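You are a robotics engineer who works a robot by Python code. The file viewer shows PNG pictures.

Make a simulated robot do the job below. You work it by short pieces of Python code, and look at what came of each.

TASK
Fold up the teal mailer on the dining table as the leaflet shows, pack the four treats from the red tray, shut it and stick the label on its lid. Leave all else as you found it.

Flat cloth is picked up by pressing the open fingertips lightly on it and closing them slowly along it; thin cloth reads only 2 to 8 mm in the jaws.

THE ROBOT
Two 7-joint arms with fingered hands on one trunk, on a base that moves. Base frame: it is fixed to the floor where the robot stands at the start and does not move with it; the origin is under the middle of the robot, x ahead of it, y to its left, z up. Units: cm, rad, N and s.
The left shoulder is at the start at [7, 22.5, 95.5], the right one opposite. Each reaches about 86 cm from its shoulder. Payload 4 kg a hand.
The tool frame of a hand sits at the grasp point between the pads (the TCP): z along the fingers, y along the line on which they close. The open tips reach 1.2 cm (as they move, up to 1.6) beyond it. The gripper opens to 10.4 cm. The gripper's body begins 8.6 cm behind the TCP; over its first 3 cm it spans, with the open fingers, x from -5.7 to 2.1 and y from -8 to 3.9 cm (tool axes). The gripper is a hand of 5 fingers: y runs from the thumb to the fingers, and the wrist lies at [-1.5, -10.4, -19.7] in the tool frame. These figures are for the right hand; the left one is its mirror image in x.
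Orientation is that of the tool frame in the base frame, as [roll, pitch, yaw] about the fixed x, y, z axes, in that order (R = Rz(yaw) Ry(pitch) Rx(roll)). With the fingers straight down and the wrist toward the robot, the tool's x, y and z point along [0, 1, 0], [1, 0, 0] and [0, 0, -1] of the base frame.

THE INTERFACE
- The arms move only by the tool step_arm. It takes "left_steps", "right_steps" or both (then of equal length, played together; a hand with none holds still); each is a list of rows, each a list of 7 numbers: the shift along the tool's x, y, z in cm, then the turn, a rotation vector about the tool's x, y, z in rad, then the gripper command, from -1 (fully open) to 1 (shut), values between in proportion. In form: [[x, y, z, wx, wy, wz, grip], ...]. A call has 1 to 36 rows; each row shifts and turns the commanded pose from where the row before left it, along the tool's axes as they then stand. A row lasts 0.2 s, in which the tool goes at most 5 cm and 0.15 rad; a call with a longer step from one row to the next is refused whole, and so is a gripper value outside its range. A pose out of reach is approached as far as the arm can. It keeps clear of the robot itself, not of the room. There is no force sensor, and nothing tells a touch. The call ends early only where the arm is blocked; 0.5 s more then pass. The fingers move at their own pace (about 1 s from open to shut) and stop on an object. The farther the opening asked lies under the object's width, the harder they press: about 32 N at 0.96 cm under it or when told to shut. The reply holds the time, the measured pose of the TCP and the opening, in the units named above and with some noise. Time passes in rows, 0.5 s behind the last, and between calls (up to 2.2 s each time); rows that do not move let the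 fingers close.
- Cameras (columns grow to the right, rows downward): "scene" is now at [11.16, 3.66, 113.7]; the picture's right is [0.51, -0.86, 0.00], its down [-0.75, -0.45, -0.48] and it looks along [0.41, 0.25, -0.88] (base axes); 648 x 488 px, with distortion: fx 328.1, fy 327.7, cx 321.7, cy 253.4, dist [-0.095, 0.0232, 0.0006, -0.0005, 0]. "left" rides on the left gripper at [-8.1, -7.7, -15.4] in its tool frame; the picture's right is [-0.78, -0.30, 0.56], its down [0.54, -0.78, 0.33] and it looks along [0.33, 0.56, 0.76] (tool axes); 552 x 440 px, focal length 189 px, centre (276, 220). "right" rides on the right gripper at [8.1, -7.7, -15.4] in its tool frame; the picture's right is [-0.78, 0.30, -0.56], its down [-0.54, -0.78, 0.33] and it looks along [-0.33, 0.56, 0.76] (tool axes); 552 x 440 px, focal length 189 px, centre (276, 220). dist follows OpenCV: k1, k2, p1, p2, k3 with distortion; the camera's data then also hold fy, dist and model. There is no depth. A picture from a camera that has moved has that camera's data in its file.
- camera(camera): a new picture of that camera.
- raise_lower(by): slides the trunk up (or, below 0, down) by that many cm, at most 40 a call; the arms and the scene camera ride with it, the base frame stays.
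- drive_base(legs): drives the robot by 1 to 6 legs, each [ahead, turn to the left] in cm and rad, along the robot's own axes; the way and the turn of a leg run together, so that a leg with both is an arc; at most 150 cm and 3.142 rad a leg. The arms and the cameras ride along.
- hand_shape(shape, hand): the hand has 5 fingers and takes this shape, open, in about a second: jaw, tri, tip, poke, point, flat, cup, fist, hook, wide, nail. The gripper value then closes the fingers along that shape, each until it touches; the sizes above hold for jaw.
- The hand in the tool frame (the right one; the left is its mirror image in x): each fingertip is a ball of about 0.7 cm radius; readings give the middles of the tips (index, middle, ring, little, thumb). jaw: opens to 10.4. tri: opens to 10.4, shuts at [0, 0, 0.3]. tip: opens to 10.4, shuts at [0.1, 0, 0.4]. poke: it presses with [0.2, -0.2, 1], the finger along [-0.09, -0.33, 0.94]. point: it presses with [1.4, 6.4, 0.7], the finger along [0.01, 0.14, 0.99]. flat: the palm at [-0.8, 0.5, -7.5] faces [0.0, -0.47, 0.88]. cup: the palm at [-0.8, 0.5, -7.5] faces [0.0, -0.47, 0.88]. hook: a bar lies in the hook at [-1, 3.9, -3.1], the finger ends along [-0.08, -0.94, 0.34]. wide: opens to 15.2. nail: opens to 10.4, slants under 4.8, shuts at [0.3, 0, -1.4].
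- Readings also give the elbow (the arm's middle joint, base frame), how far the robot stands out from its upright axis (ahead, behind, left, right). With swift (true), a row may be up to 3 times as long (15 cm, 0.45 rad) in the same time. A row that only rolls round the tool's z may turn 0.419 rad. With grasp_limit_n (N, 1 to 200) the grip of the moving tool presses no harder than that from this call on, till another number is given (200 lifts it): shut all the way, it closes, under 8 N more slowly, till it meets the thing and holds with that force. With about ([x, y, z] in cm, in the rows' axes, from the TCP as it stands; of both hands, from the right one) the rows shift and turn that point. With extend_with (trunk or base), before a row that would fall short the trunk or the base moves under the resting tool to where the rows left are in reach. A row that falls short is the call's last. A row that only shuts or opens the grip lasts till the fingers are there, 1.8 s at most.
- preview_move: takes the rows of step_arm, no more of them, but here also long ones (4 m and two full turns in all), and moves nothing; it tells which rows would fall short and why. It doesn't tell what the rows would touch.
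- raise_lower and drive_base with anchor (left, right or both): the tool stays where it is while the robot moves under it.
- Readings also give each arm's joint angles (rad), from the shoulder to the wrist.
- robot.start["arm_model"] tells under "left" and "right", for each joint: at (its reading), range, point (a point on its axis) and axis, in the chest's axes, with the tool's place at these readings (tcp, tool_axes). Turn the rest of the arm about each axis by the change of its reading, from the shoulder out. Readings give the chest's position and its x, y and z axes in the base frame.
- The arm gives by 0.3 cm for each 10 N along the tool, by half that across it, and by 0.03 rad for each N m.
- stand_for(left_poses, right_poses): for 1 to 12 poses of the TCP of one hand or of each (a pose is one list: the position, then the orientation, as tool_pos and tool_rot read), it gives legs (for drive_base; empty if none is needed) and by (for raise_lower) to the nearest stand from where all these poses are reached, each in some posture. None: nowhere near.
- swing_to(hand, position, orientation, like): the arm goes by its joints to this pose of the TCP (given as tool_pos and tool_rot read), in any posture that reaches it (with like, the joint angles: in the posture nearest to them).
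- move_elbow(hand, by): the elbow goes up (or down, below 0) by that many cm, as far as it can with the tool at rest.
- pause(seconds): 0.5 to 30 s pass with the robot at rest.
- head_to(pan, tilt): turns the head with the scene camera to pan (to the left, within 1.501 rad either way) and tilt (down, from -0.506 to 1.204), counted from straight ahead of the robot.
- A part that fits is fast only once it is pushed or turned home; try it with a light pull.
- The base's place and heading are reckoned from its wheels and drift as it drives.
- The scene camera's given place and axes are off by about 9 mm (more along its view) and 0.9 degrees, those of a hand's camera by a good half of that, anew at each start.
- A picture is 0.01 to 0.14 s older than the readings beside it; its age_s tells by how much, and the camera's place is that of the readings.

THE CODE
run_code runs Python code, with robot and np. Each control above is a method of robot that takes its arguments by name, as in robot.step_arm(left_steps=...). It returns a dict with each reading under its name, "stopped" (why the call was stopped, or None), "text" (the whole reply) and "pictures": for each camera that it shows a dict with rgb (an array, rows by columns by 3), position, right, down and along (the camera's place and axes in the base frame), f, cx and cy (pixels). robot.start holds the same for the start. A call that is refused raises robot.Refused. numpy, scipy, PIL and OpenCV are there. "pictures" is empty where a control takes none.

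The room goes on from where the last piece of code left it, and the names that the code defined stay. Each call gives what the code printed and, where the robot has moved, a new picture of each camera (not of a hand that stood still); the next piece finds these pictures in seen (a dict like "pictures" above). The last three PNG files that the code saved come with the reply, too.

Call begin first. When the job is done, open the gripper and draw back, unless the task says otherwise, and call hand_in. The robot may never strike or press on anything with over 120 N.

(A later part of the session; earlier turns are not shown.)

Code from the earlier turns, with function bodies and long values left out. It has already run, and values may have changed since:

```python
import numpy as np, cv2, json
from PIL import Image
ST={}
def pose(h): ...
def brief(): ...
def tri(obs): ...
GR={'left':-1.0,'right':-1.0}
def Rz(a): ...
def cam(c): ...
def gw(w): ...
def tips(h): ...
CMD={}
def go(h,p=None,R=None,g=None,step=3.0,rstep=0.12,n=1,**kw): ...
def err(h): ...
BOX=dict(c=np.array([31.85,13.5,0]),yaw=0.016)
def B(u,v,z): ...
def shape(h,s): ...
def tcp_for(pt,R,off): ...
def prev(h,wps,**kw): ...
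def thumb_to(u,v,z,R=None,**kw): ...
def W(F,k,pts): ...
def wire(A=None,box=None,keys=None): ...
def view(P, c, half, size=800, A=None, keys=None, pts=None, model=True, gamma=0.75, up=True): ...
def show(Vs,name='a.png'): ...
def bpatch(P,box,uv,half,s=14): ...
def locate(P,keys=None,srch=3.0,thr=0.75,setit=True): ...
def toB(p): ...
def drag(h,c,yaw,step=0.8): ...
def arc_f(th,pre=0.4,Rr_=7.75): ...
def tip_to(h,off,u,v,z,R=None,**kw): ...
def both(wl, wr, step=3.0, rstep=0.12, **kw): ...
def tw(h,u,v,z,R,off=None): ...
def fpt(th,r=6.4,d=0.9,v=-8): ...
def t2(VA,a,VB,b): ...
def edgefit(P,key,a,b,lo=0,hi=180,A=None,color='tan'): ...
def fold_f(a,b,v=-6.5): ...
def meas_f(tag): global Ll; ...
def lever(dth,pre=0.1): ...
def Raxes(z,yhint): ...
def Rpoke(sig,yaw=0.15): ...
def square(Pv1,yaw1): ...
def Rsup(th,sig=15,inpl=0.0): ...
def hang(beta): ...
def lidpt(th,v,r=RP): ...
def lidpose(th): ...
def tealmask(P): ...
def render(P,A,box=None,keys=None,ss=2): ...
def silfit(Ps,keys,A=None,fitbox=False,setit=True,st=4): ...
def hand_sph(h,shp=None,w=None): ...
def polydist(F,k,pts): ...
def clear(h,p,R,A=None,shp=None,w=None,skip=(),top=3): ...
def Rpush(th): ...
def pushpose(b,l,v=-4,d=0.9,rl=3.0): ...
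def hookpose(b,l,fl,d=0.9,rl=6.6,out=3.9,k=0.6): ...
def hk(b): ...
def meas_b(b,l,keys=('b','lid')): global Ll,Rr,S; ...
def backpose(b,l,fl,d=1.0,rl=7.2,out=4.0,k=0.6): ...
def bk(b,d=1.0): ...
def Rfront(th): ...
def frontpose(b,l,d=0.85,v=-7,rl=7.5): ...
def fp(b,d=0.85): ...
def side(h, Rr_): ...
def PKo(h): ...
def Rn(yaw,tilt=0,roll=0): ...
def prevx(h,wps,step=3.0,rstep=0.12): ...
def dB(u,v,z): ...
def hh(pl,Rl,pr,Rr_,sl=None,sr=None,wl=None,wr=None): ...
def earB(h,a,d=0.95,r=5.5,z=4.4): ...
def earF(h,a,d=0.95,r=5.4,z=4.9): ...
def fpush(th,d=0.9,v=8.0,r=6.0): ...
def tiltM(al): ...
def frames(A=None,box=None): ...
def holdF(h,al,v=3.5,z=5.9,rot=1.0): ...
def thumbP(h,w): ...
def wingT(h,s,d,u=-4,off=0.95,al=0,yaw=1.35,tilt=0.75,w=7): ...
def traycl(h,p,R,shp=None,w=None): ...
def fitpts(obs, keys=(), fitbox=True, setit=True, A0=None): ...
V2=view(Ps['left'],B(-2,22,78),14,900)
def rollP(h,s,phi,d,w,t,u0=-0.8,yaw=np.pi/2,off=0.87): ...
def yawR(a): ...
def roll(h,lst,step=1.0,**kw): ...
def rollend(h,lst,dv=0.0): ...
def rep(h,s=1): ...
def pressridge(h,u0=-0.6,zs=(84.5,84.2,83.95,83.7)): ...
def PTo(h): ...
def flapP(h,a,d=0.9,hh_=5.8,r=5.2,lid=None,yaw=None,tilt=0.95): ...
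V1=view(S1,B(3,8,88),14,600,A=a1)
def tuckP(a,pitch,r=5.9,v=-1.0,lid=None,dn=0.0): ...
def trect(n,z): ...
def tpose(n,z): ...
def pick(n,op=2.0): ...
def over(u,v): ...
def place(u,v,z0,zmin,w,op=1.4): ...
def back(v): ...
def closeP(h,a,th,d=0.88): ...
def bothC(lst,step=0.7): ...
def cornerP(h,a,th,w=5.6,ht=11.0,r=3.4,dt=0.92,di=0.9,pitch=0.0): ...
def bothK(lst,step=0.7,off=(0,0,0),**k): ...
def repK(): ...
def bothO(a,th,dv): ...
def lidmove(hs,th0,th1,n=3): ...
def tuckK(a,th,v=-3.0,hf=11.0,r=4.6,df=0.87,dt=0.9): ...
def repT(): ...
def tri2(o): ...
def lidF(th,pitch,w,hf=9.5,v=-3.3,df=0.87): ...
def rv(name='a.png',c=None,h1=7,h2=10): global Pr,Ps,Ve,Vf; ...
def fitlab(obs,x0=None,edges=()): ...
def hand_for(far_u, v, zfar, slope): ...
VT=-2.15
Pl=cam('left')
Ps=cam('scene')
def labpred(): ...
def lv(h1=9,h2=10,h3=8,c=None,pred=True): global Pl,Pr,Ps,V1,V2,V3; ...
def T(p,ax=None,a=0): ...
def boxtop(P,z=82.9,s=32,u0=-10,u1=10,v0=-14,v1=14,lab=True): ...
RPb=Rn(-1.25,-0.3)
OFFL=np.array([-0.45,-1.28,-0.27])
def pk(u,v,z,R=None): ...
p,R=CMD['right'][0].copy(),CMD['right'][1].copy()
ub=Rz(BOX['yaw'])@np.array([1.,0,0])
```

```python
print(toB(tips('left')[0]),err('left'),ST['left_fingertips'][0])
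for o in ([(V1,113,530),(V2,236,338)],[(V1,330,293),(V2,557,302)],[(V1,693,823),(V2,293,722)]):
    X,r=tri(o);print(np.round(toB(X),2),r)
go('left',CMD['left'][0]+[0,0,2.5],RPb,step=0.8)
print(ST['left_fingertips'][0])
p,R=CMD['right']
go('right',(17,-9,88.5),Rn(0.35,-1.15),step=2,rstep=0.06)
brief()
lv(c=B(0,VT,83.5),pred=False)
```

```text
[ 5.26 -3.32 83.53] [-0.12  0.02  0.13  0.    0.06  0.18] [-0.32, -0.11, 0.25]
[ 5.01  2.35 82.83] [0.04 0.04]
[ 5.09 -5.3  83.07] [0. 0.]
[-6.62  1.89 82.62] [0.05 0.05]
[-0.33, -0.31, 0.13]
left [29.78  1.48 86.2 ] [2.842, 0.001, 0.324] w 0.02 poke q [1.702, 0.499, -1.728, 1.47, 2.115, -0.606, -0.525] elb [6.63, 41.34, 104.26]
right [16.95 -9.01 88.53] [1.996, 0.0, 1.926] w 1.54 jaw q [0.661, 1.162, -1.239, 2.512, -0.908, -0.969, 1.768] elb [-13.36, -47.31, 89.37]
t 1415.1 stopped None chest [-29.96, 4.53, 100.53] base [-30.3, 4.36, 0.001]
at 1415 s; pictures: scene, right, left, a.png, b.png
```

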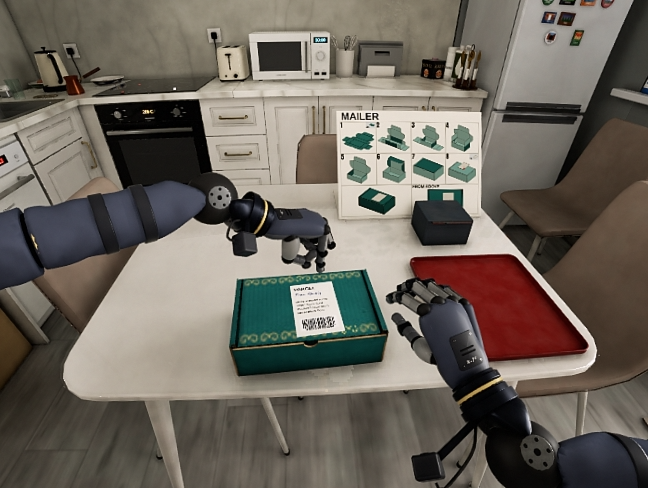

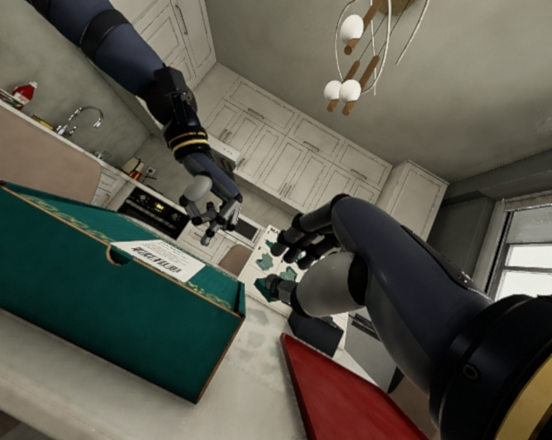

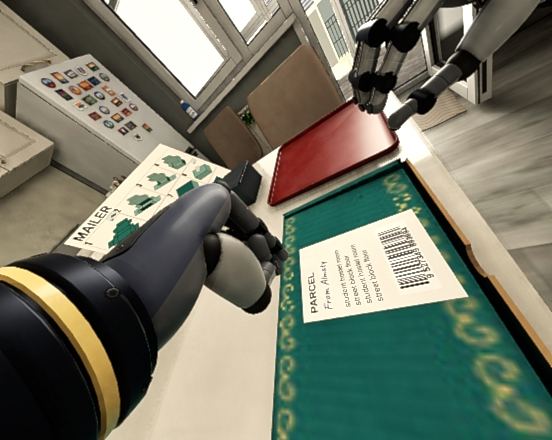

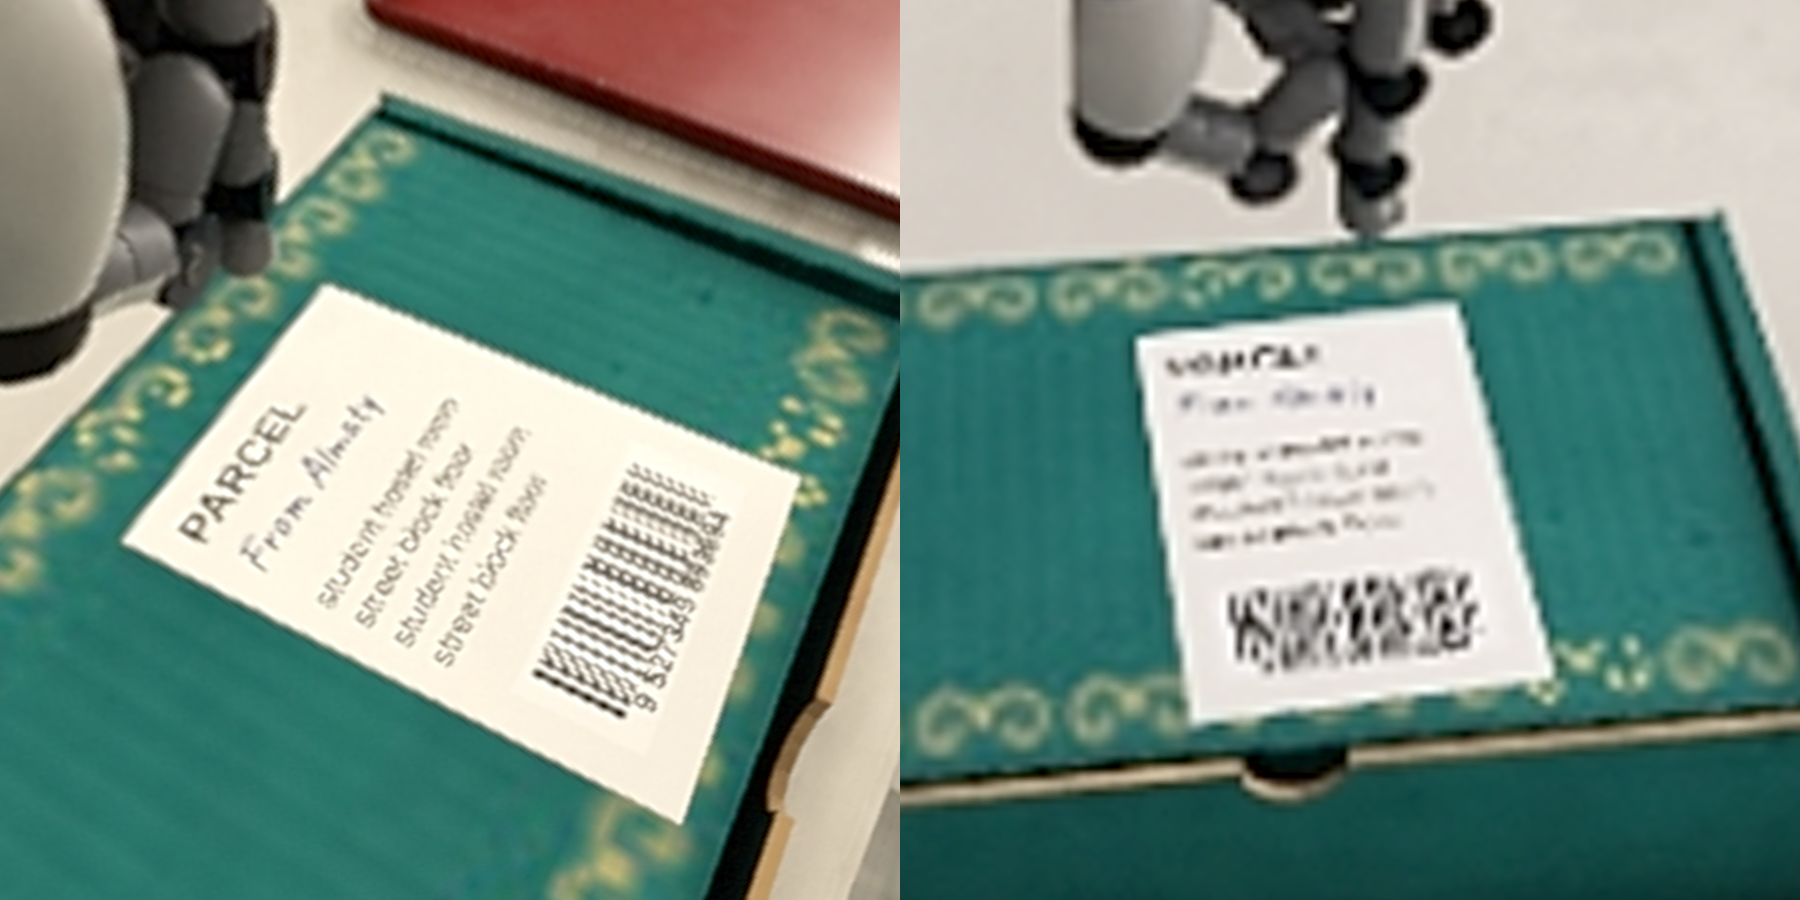

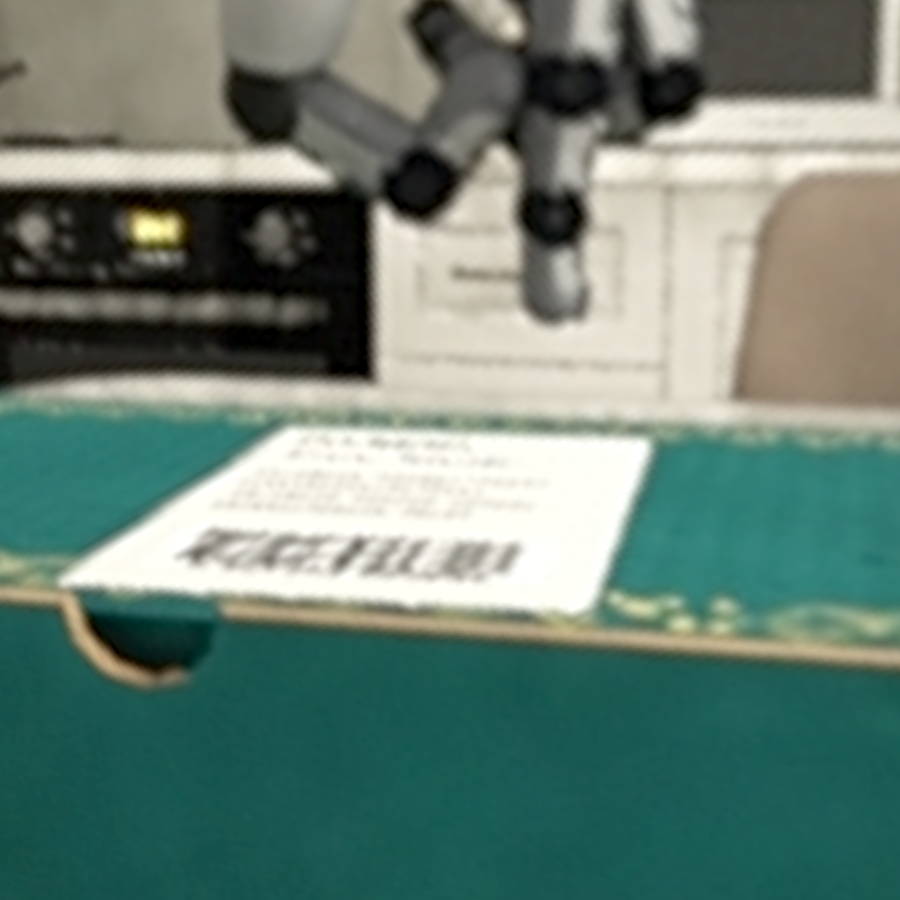

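```python
c1=[(121,541),(326,283),(802,478),(681,825)];c2=[(236,337),(557,303),(655,678),(292,723)];c3=[(284,425),(657,440),(588,613),(57,582)]
CN=[]
for a,b,c in zip(c1,c2,c3):
    X,r=tri([(V1,*a),(V2,*b),(V3,*c)]);CN.append(toB(X));print(np.round(toB(X),2),r)
print(np.mean(CN,0))
OFFL=np.array([-0.3,-0.25,0.17])
go('left',pk(-0.6,-1.6,85),RPb,step=1.5)
go('left',pk(-0.6,-1.6,83.2),RPb,step=0.5,n=2)
print(toB(tips('left')[0]),err('left'),ST['left_fingertips'][0])
lv(c=B(-0.6,-1.6,83.2),h3=4,pred=False)
```

```text
[ 4.65  2.5  83.07] [0.03 0.14 0.11]
[ 5.13 -5.29 82.94] [0.05 0.06 0.01]
[-6.39 -5.65 82.59] [0.05 0.11 0.08]
[-6.7   1.98 82.61] [0.04 0.13 0.09]
[-0.83 -1.61 82.8 ]
[-0.71 -1.49 84.01] [-0.07  0.05  0.08  0.11  0.1   0.18] [-0.33, -0.31, 0.13]
at 1418 s; pictures: scene, left, a.png, b.png
```

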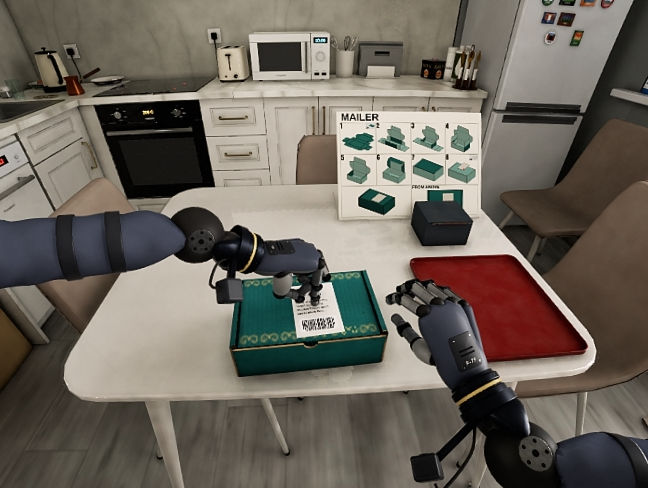

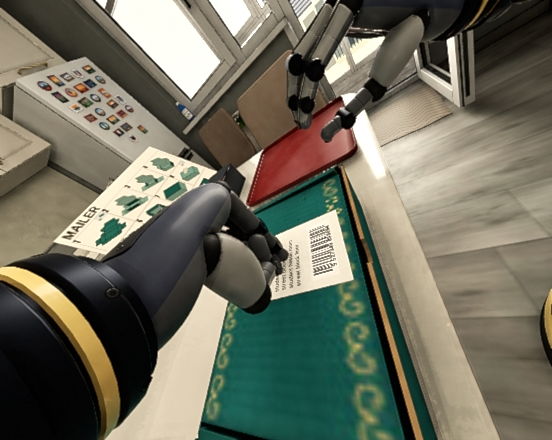

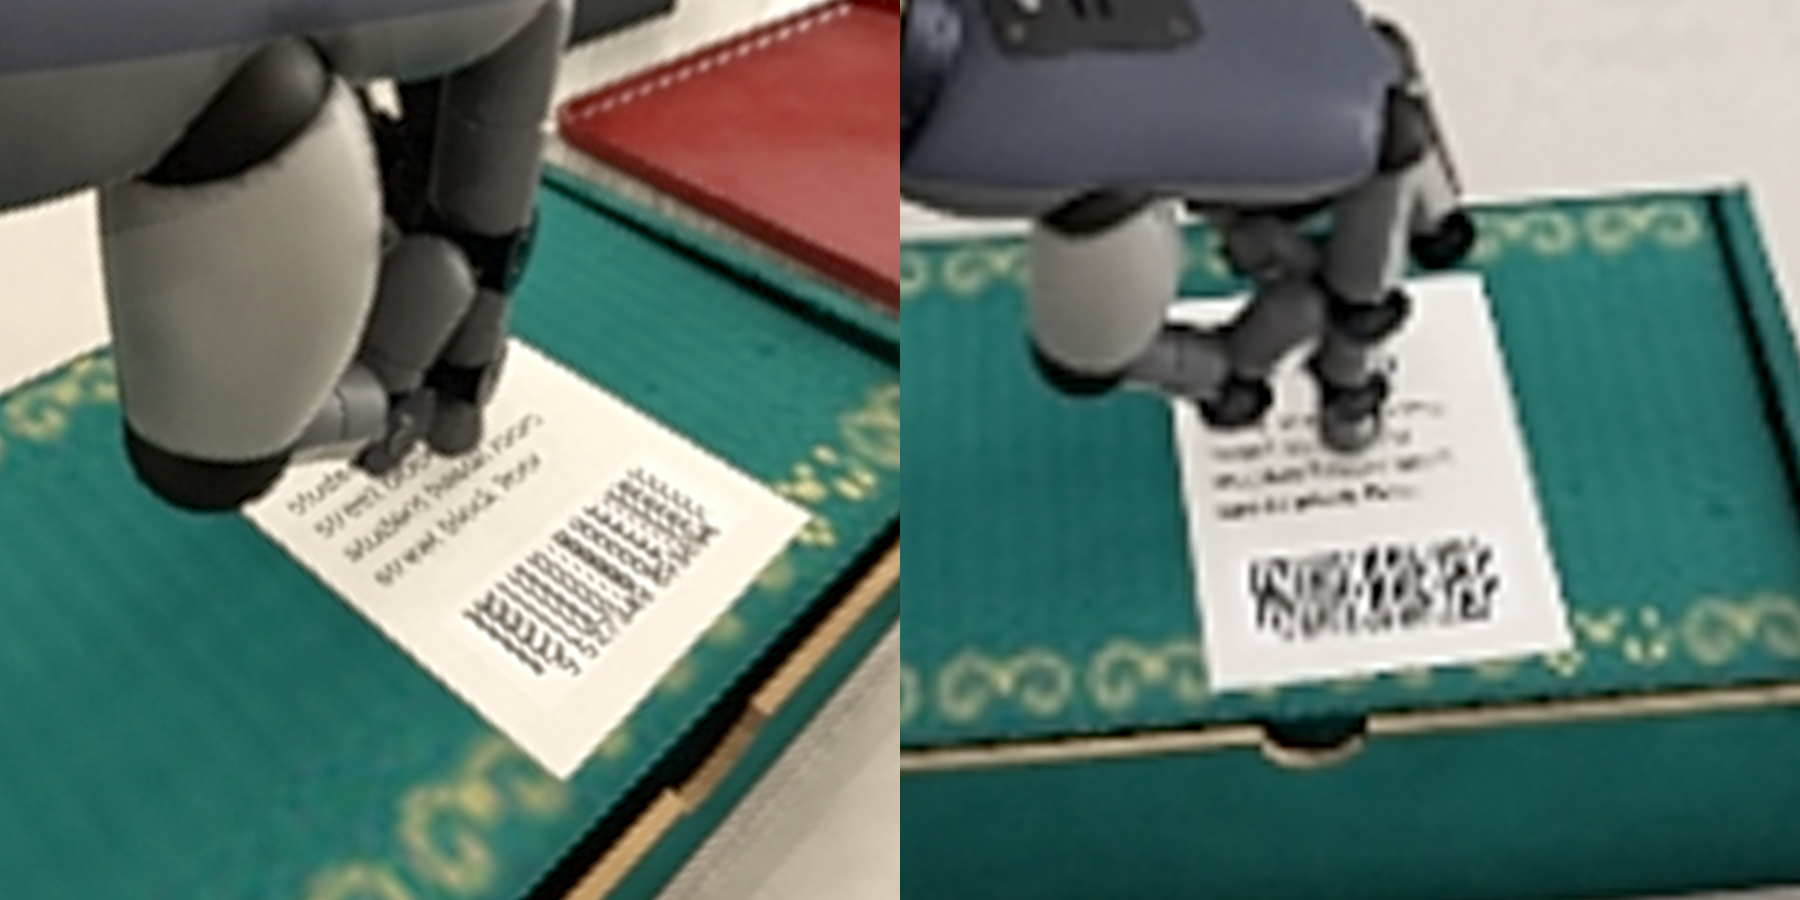

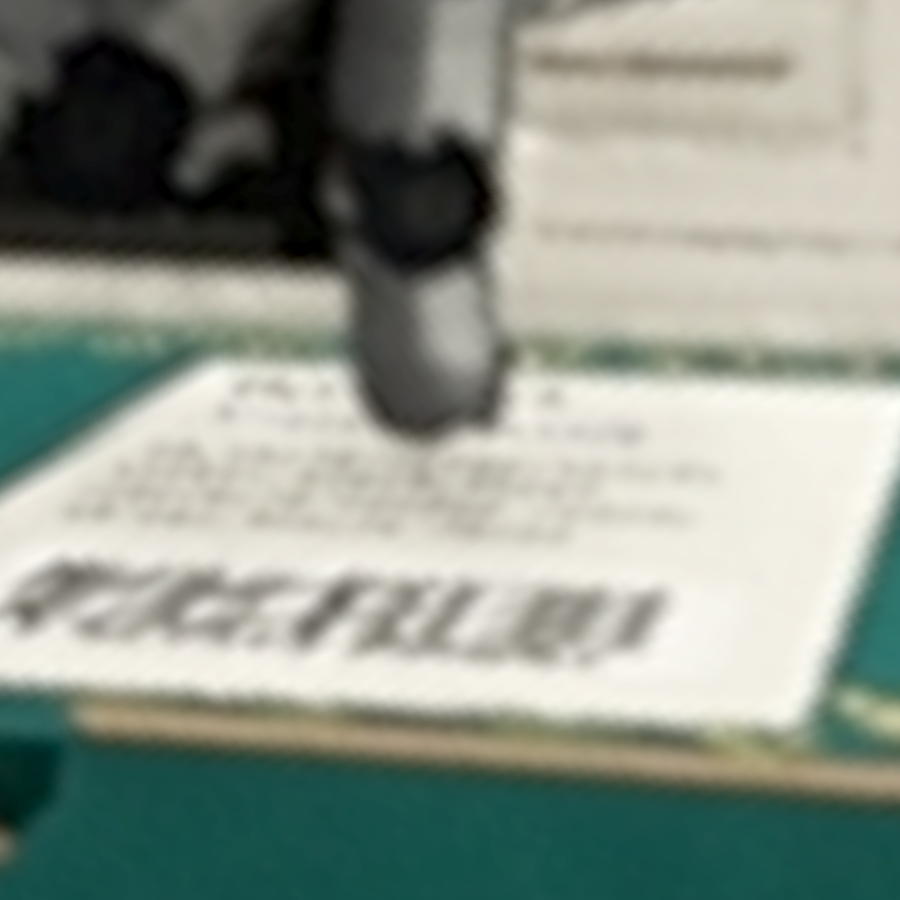

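```python
go('left',pk(-0.6,-1.6,82.62),RPb,step=0.15,n=2)
print(toB(tips('left')[0]),err('left'),ST['left_fingertips'][0])
go('left',pk(-0.05,-1.9,82.64),RPb,step=0.15,n=2)
print(toB(tips('left')[0]),err('left'),ST['left_fingertips'][0])
lv(c=B(-0.6,-1.6,83.2),h3=4,pred=False)
Image.fromarray(np.hstack([boxtop(Pl,82.8),boxtop(Ps,82.8)])).save('a.png')
```

```text
[-0.68 -1.56 83.4 ] [-0.03 -0.02  0.06  0.    0.06  0.13] [-0.33, -0.31, 0.13]
[-0.18 -2.18 83.27] [-0.21  0.01 -0.05  0.    0.06  0.13] [-0.3, 0.05, 0.29]
at 1420 s; pictures: scene, left, b.png, a.png
```

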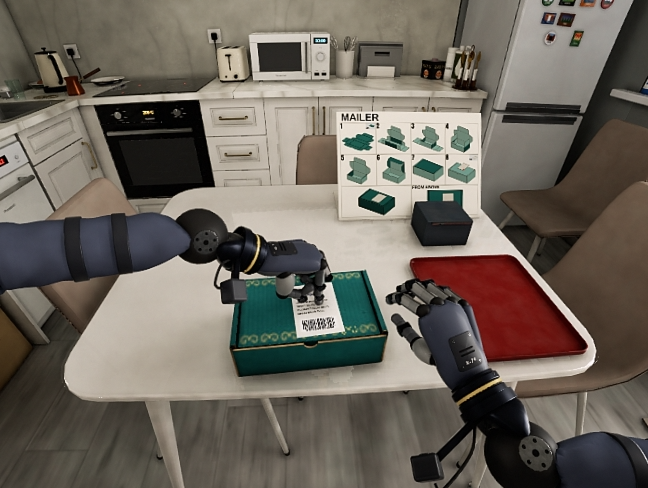

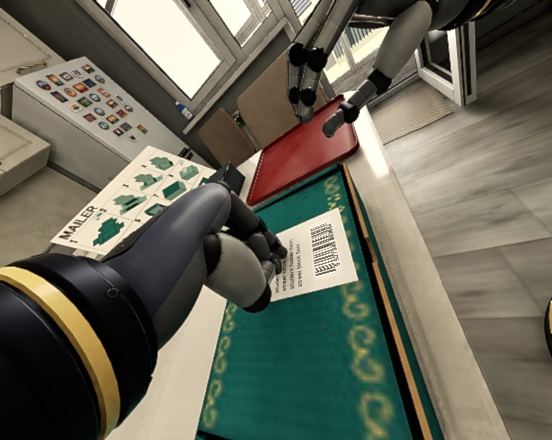

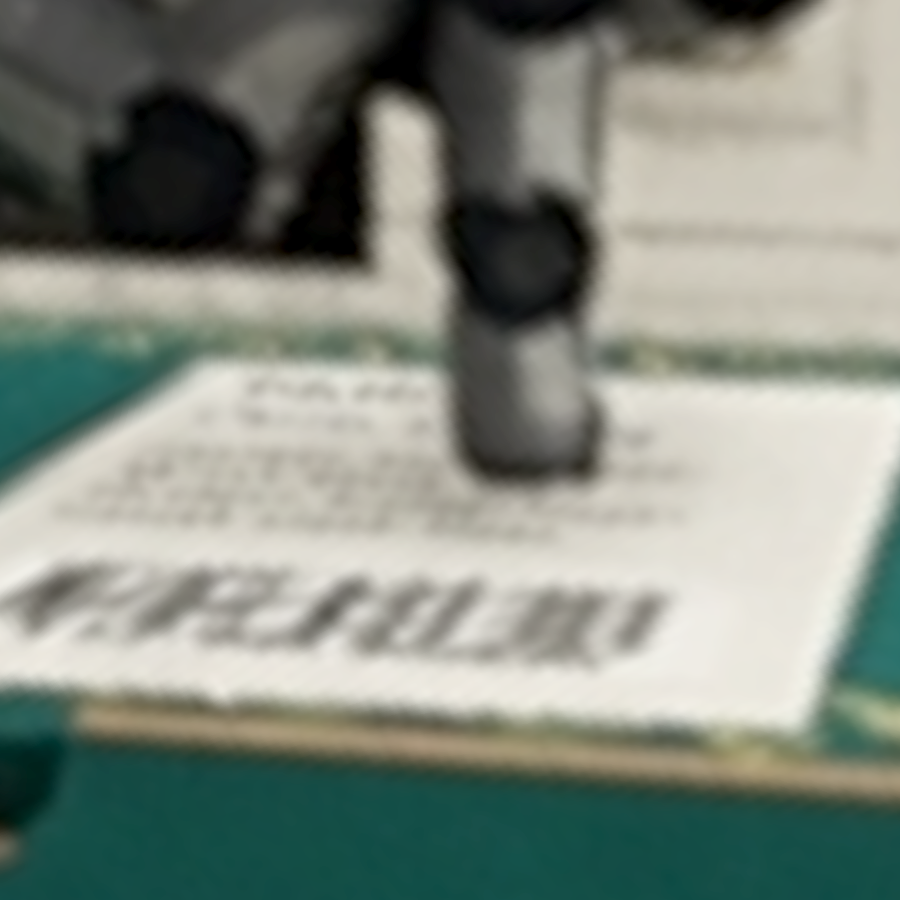

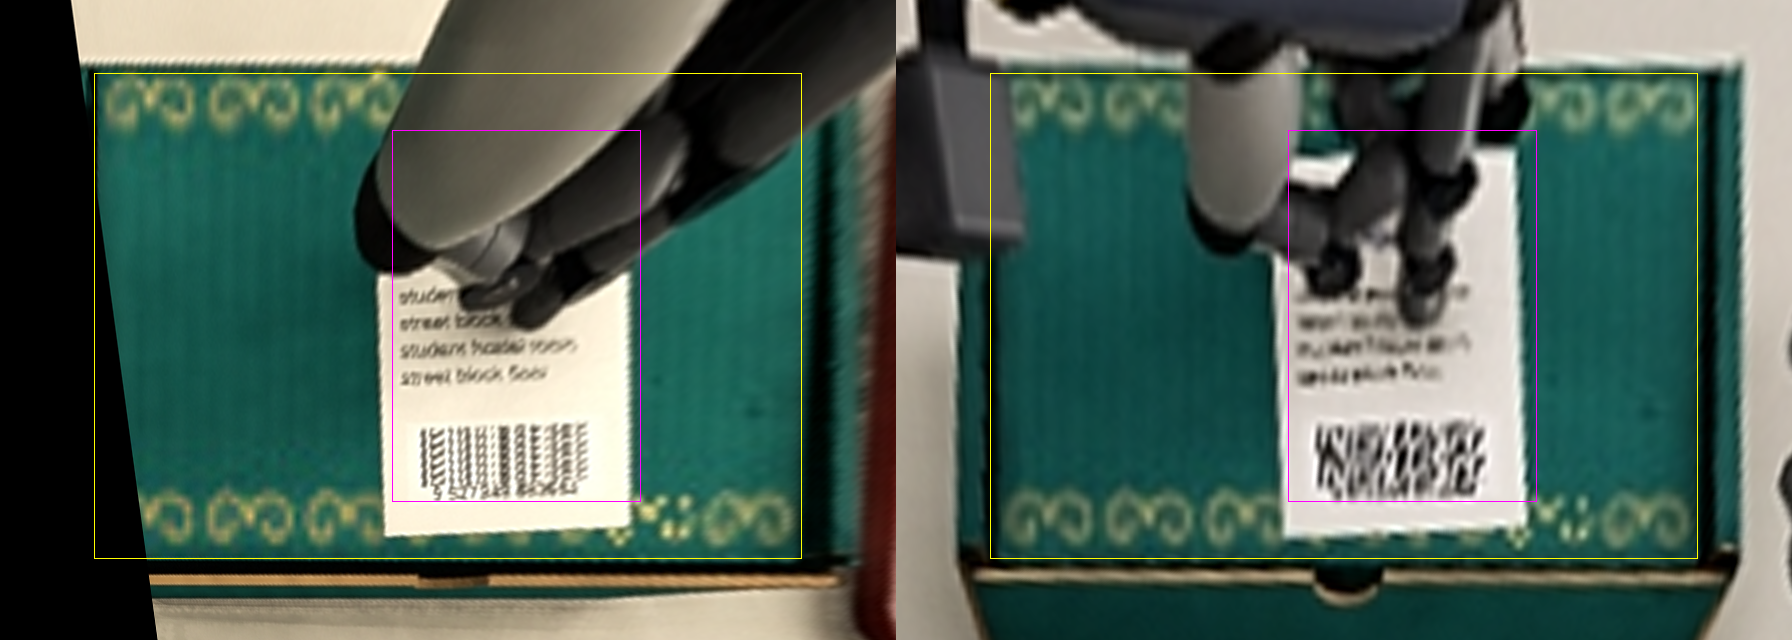

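```python
Vprev=V3
OFFL=np.array([-0.3,0.0,0.27])
go('left',pk(-0.9,-1.5,83.2),RPb,step=0.4,n=1)
go('left',pk(-0.9,-1.5,82.38),RPb,step=0.15,n=2)
print(toB(tips('left')[0]),err('left'),ST['left_fingertips'][0])
Va_=view(cam('right'),B(-0.6,-1.6,83.2),7,900,model=False)
go('left',pk(-0.2,-1.9,82.40),RPb,step=0.15,n=2)
print(toB(tips('left')[0]),err('left'),ST['left_fingertips'][0])
lv(c=B(-0.6,-1.6,83.2),h3=7,pred=False)
show([Va_,V3],'b.png')
Image.fromarray(np.hstack([boxtop(Pl,82.8),boxtop(Ps,82.8)])).save('a.png')
```

```text
[-0.87 -1.46 83.41] [-0.06  0.03  0.39 -0.18 -0.3   0.18] [-0.22, -0.01, 0.33]
[-0.35 -1.91 83.47] [-0.23 -0.04  0.43 -0.21 -0.01  0.07] [-0.22, -0.01, 0.33]
at 1424 s; pictures: scene, b.png, a.png
```

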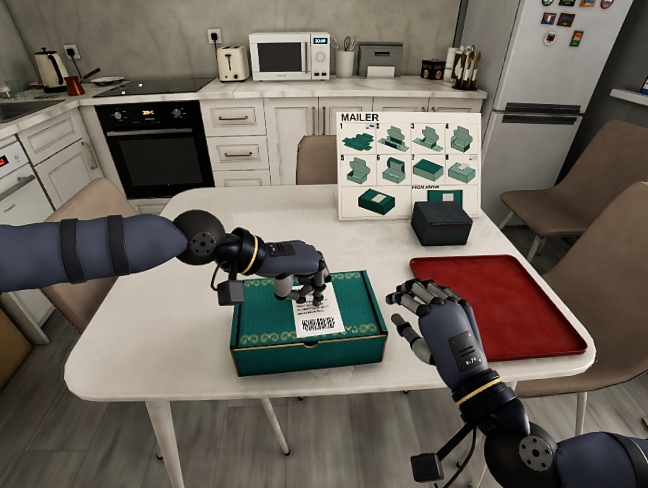

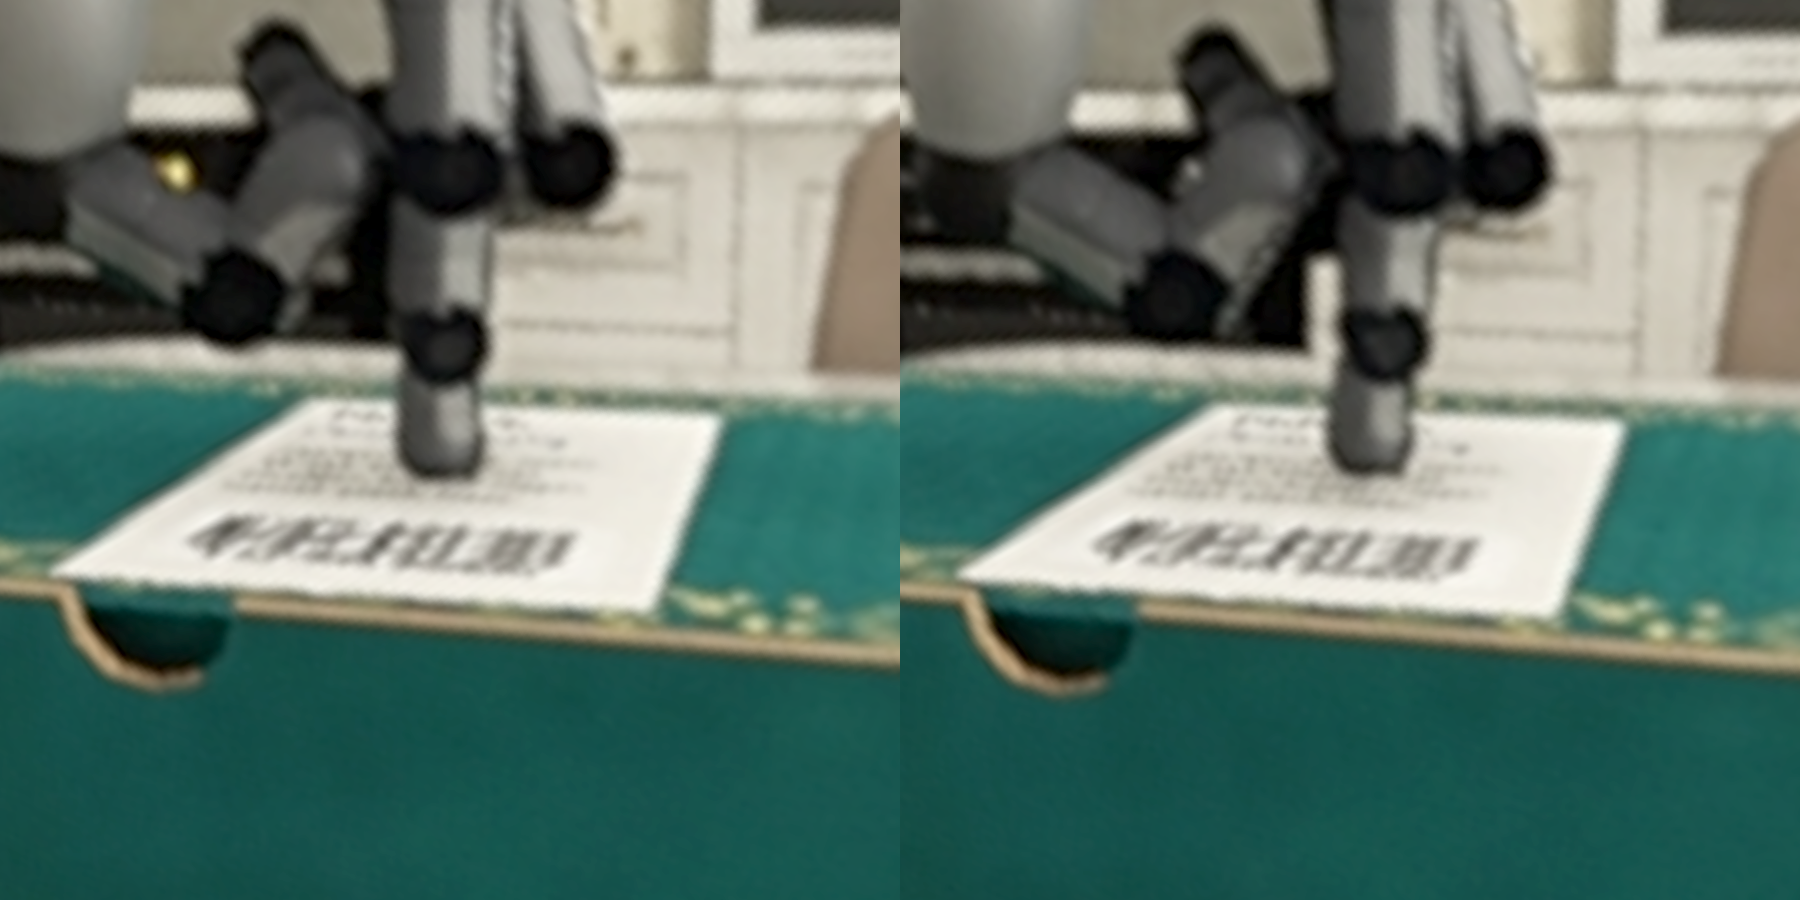

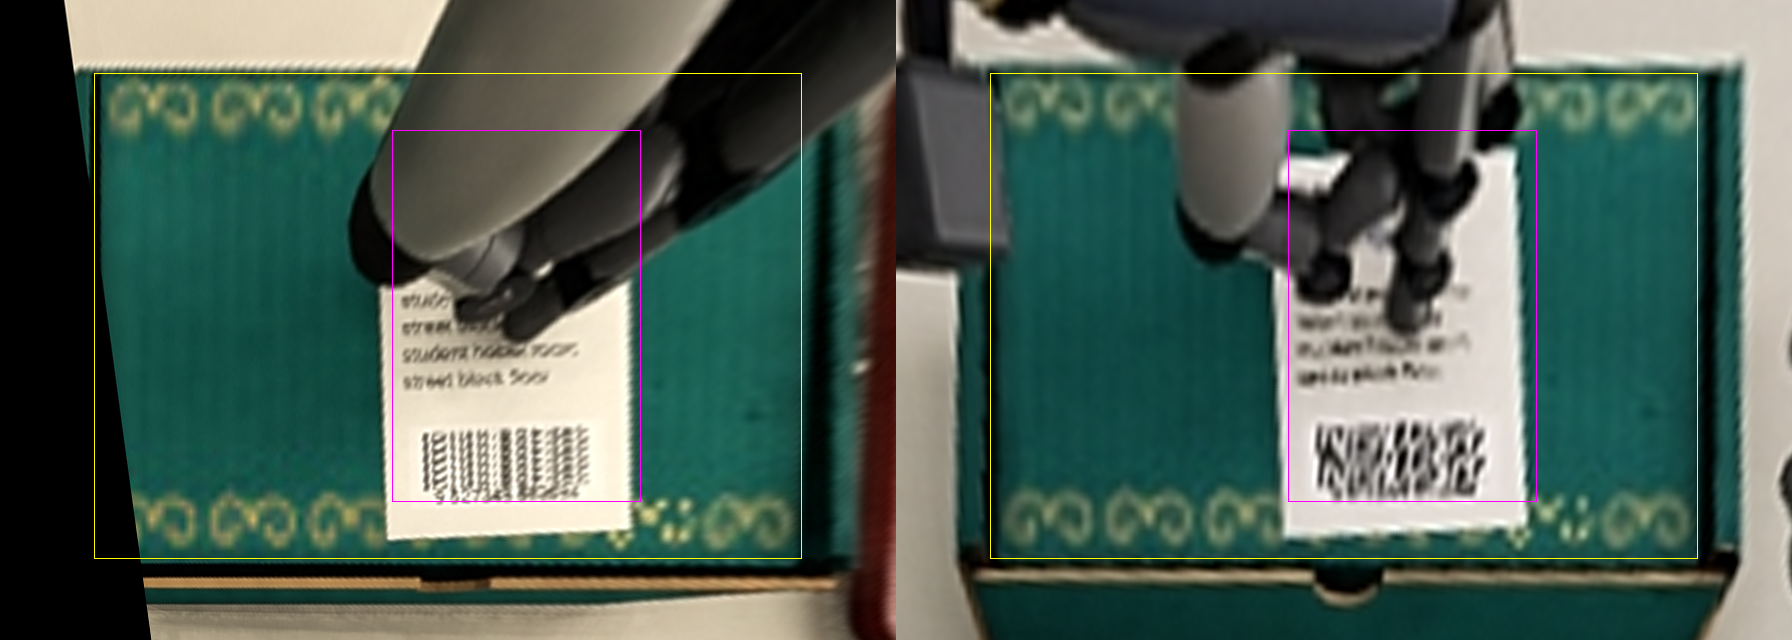

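```python
OFFL=np.array([-0.24,0.0,0.3])
def lp(a,b):  # label coords -> box u,v
    return -0.8+a-0.033*b,-1.62+b+0.033*a
zl=lambda u:82.75+0.03*u
go('left',CMD['left'][0]+[0,0,1.0],RPb,step=0.5)
order=[(0,0),(2.4,0),(4.8,0),(4.8,2.9),(2.4,2.9),(0,2.9),(0,-2.9),(2.4,-2.9),(4.8,-2.9),(-2.4,0),(-4.8,0),(-4.8,2.9),(-2.4,2.9),(-2.4,-2.9),(-4.8,-2.9)]
for a,b in order:
    u,v=lp(a,b)
    print(hh(pk(u,v,zl(u)),RPb,*pose('right'),'poke','jaw')[0],end=' ')
print()
for a,b in order:
    u,v=lp(a,b)
    go('left',pk(u,v,zl(u)+0.7),RPb,step=1.5)
    go('left',pk(u,v,zl(u)-0.38),RPb,step=0.25)
    go('left',None,None,n=3)
    print((a,b),np.round(toB(tips('left')[0]),2),err('left')[:3])
    go('left',pk(u,v,zl(u)+0.7),RPb,step=0.6)
go('left',pk(3,3,88),RPb,step=1.5)
lv(c=B(-0.6,-1.6,83.2),h3=8,pred=False)
Image.fromarray(np.hstack([boxtop(Pl,82.8),boxtop(Ps,82.8)])).save('c.png')
```

```text
9.9 11.4 13.2 15.2 13.6 12.4 7.8 9.6 11.6 8.7 7.8 10.5 11.4 6.3 5.3 
(0, 0) [-0.9  -1.63 83.34] [-0.1  -0.02  0.29]
(2.4, 0) [ 1.52 -1.64 83.51] [-0.08 -0.02  0.41]
(4.8, 0) [ 3.98 -1.57 83.6 ] [-0.07 -0.17  0.4 ]
(4.8, 2.9) [ 3.87  1.32 83.6 ] [-0.14 -0.09  0.41]
(2.4, 2.9) [ 1.47  1.26 83.47] [-0.07 -0.08  0.34]
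(0, 2.9) [-0.99  1.12 83.47] [-0.15 -0.1   0.39]
(0, -2.9) [-0.53 -4.62 83.2 ] [ 0.02 -0.13  0.24]
(2.4, -2.9) [ 1.6  -4.65 83.55] [-0.07 -0.25  0.38]
(4.8, -2.9) [ 4.14 -4.58 83.51] [ 0.11 -0.16  0.3 ]
(-2.4, 0) [-3.32 -1.88 83.22] [-0.08 -0.19  0.27]
(-4.8, 0) [-5.7  -1.89 83.23] [ 0.02 -0.24  0.28]
(-4.8, 2.9) [-5.75  0.87 83.14] [-0.02 -0.27  0.18]
(-2.4, 2.9) [-3.36  0.84 83.23] [-0.08 -0.36  0.24]
(-2.4, -2.9) [-2.95 -4.82 83.38] [ 0.11 -0.21  0.37]
(-4.8, -2.9) [-5.5  -5.02 83.38] [-0.05 -0.32  0.46]
at 1487 s; pictures: scene, left, a.png, b.png, c.png
```

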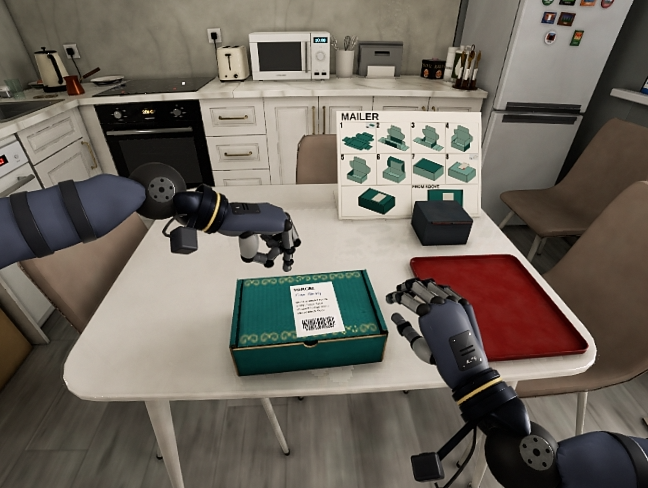

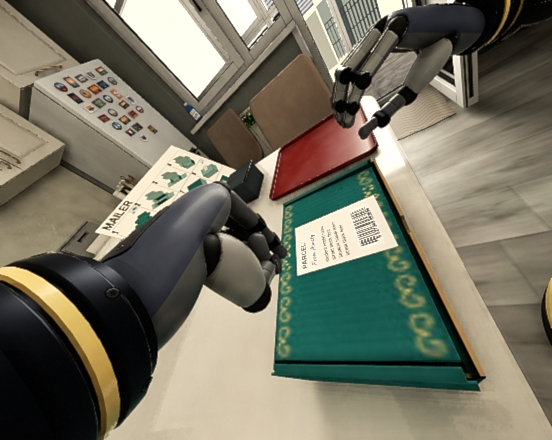

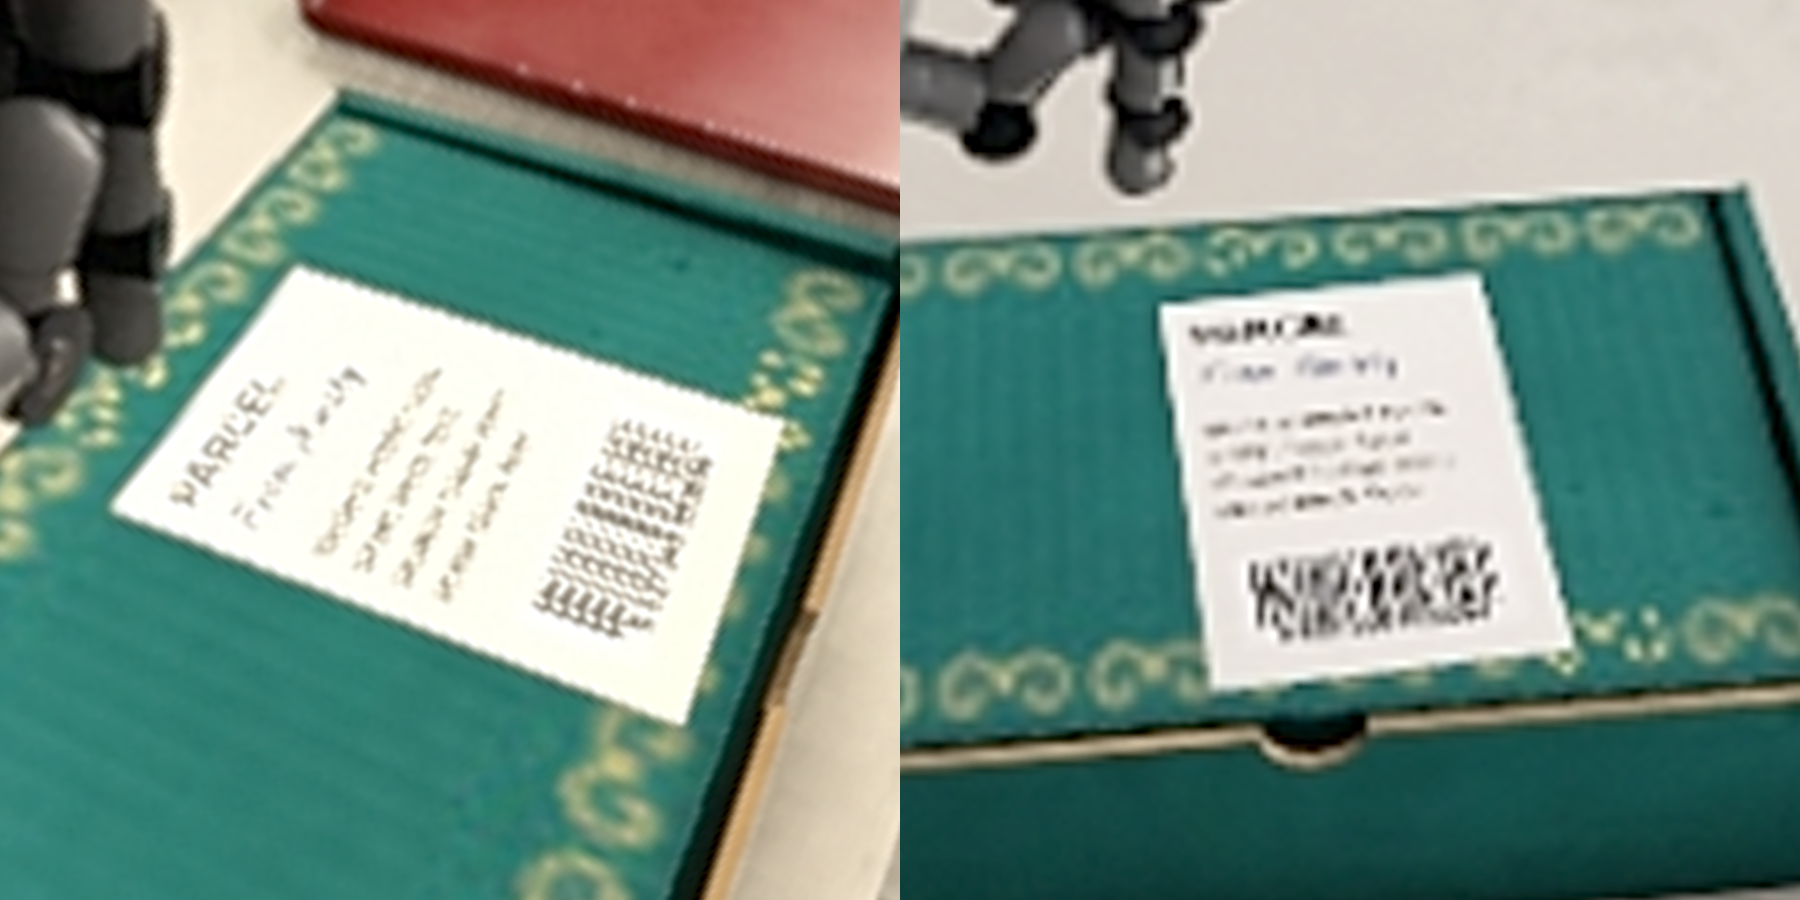

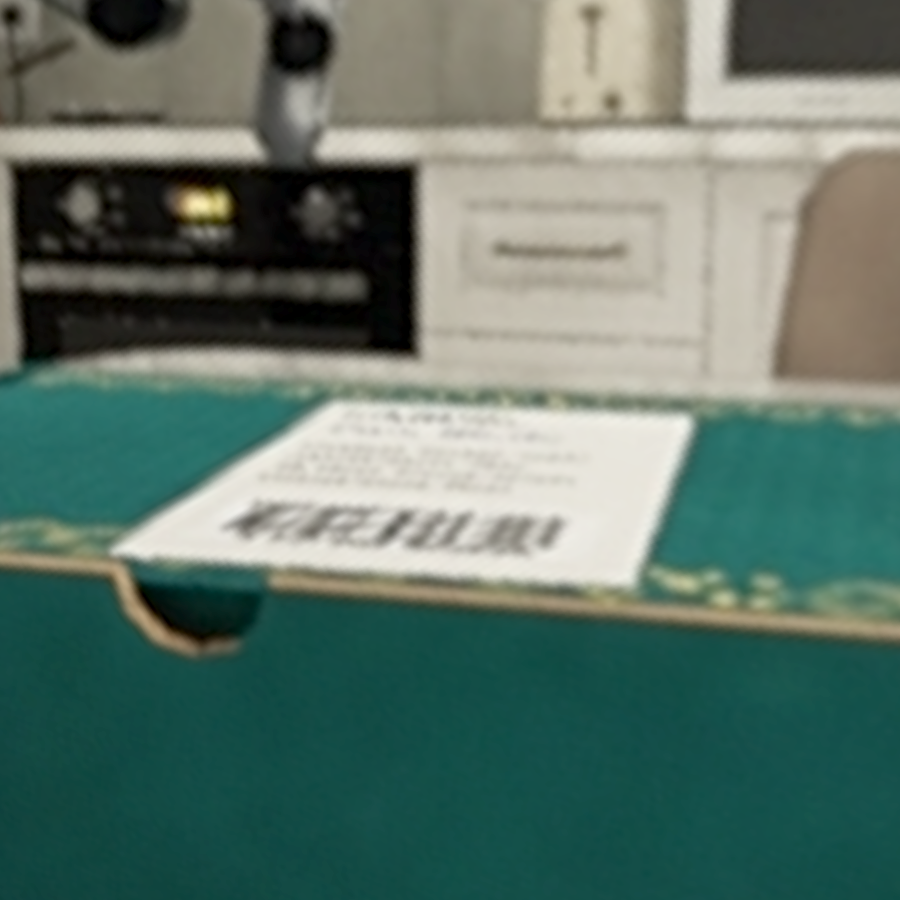

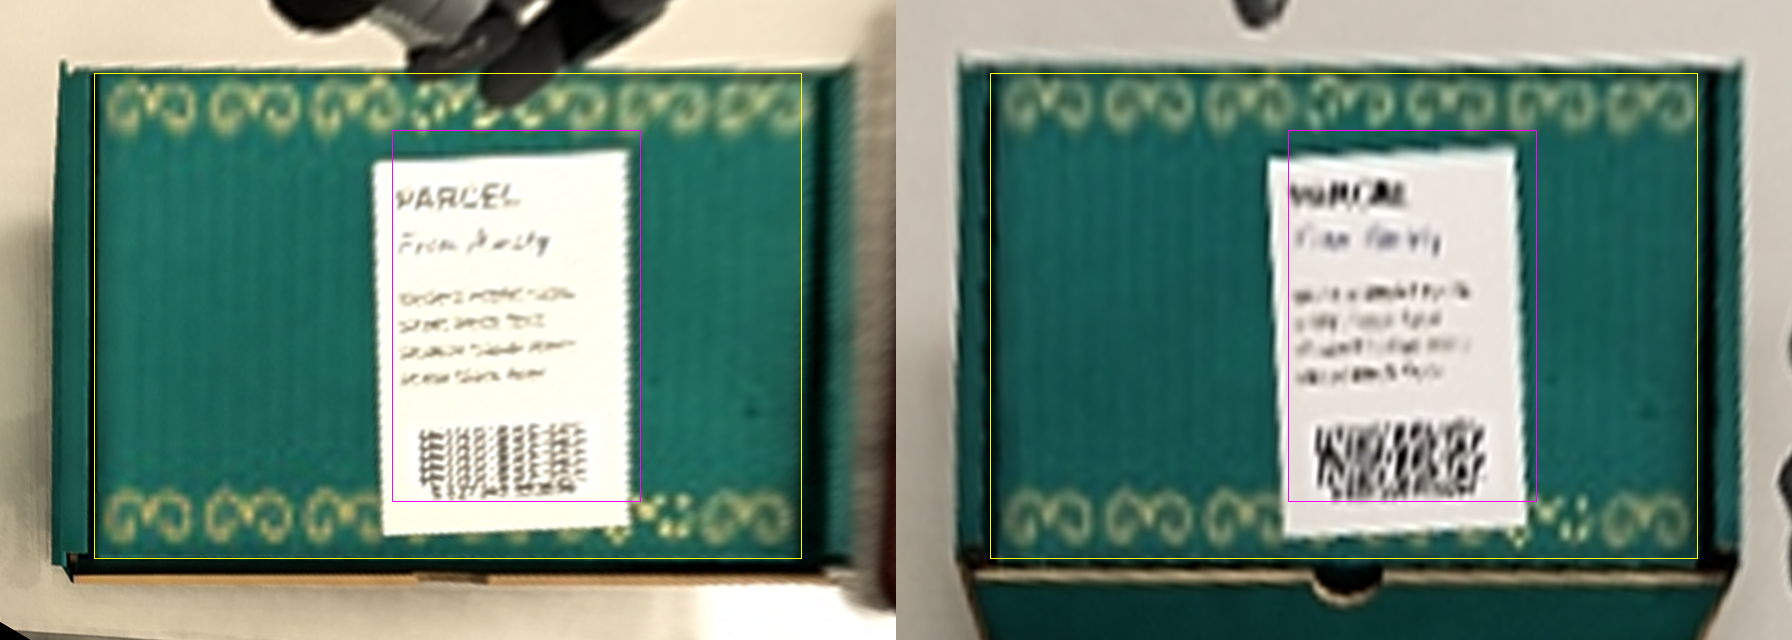

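```python
for b in (0,2.7,-2.7):
    u0,v0=lp(4.9,b);u1,v1=lp(-4.8,b)
    go('left',pk(u0,v0,zl(u0)+0.8),RPb,step=1.5)
    go('left',pk(u0,v0,zl(u0)-0.5),RPb,step=0.25)
    e0=err('left')[:3]
    go('left',pk(u1,v1,zl(u1)-0.5),RPb,step=0.45)
    print(b,e0,err('left')[:3],np.round(toB(tips('left')[0]),2))
    go('left',pk(u1,v1,zl(u1)+0.9),RPb,step=0.5)
    if b==0:
        Ps=cam('scene');I0=boxtop(Ps,82.8)
go('left',pk(4,6,91),RPb,step=1.5)
lv(c=B(0,0,82.5),h1=15,h2=15,h3=12,pred=False)
Image.fromarray(np.hstack([boxtop(Pl,82.8),boxtop(Ps,82.8)])).save('c.png')
```

```text
0 [ 0.15 -0.36  0.47] [ 0.17 -0.38  0.51] [-5.34 -2.38 83.33]
2.7 [ 0.2  -0.4   0.45] [ 0.35 -0.41  0.33] [-5.81  1.63 83.27]
-2.7 [ 0.08 -0.5   0.49] [ 0.49 -0.41  0.32] [-4.9  -5.19 83.01]
at 1518 s; pictures: scene, left, a.png, b.png, c.png
```

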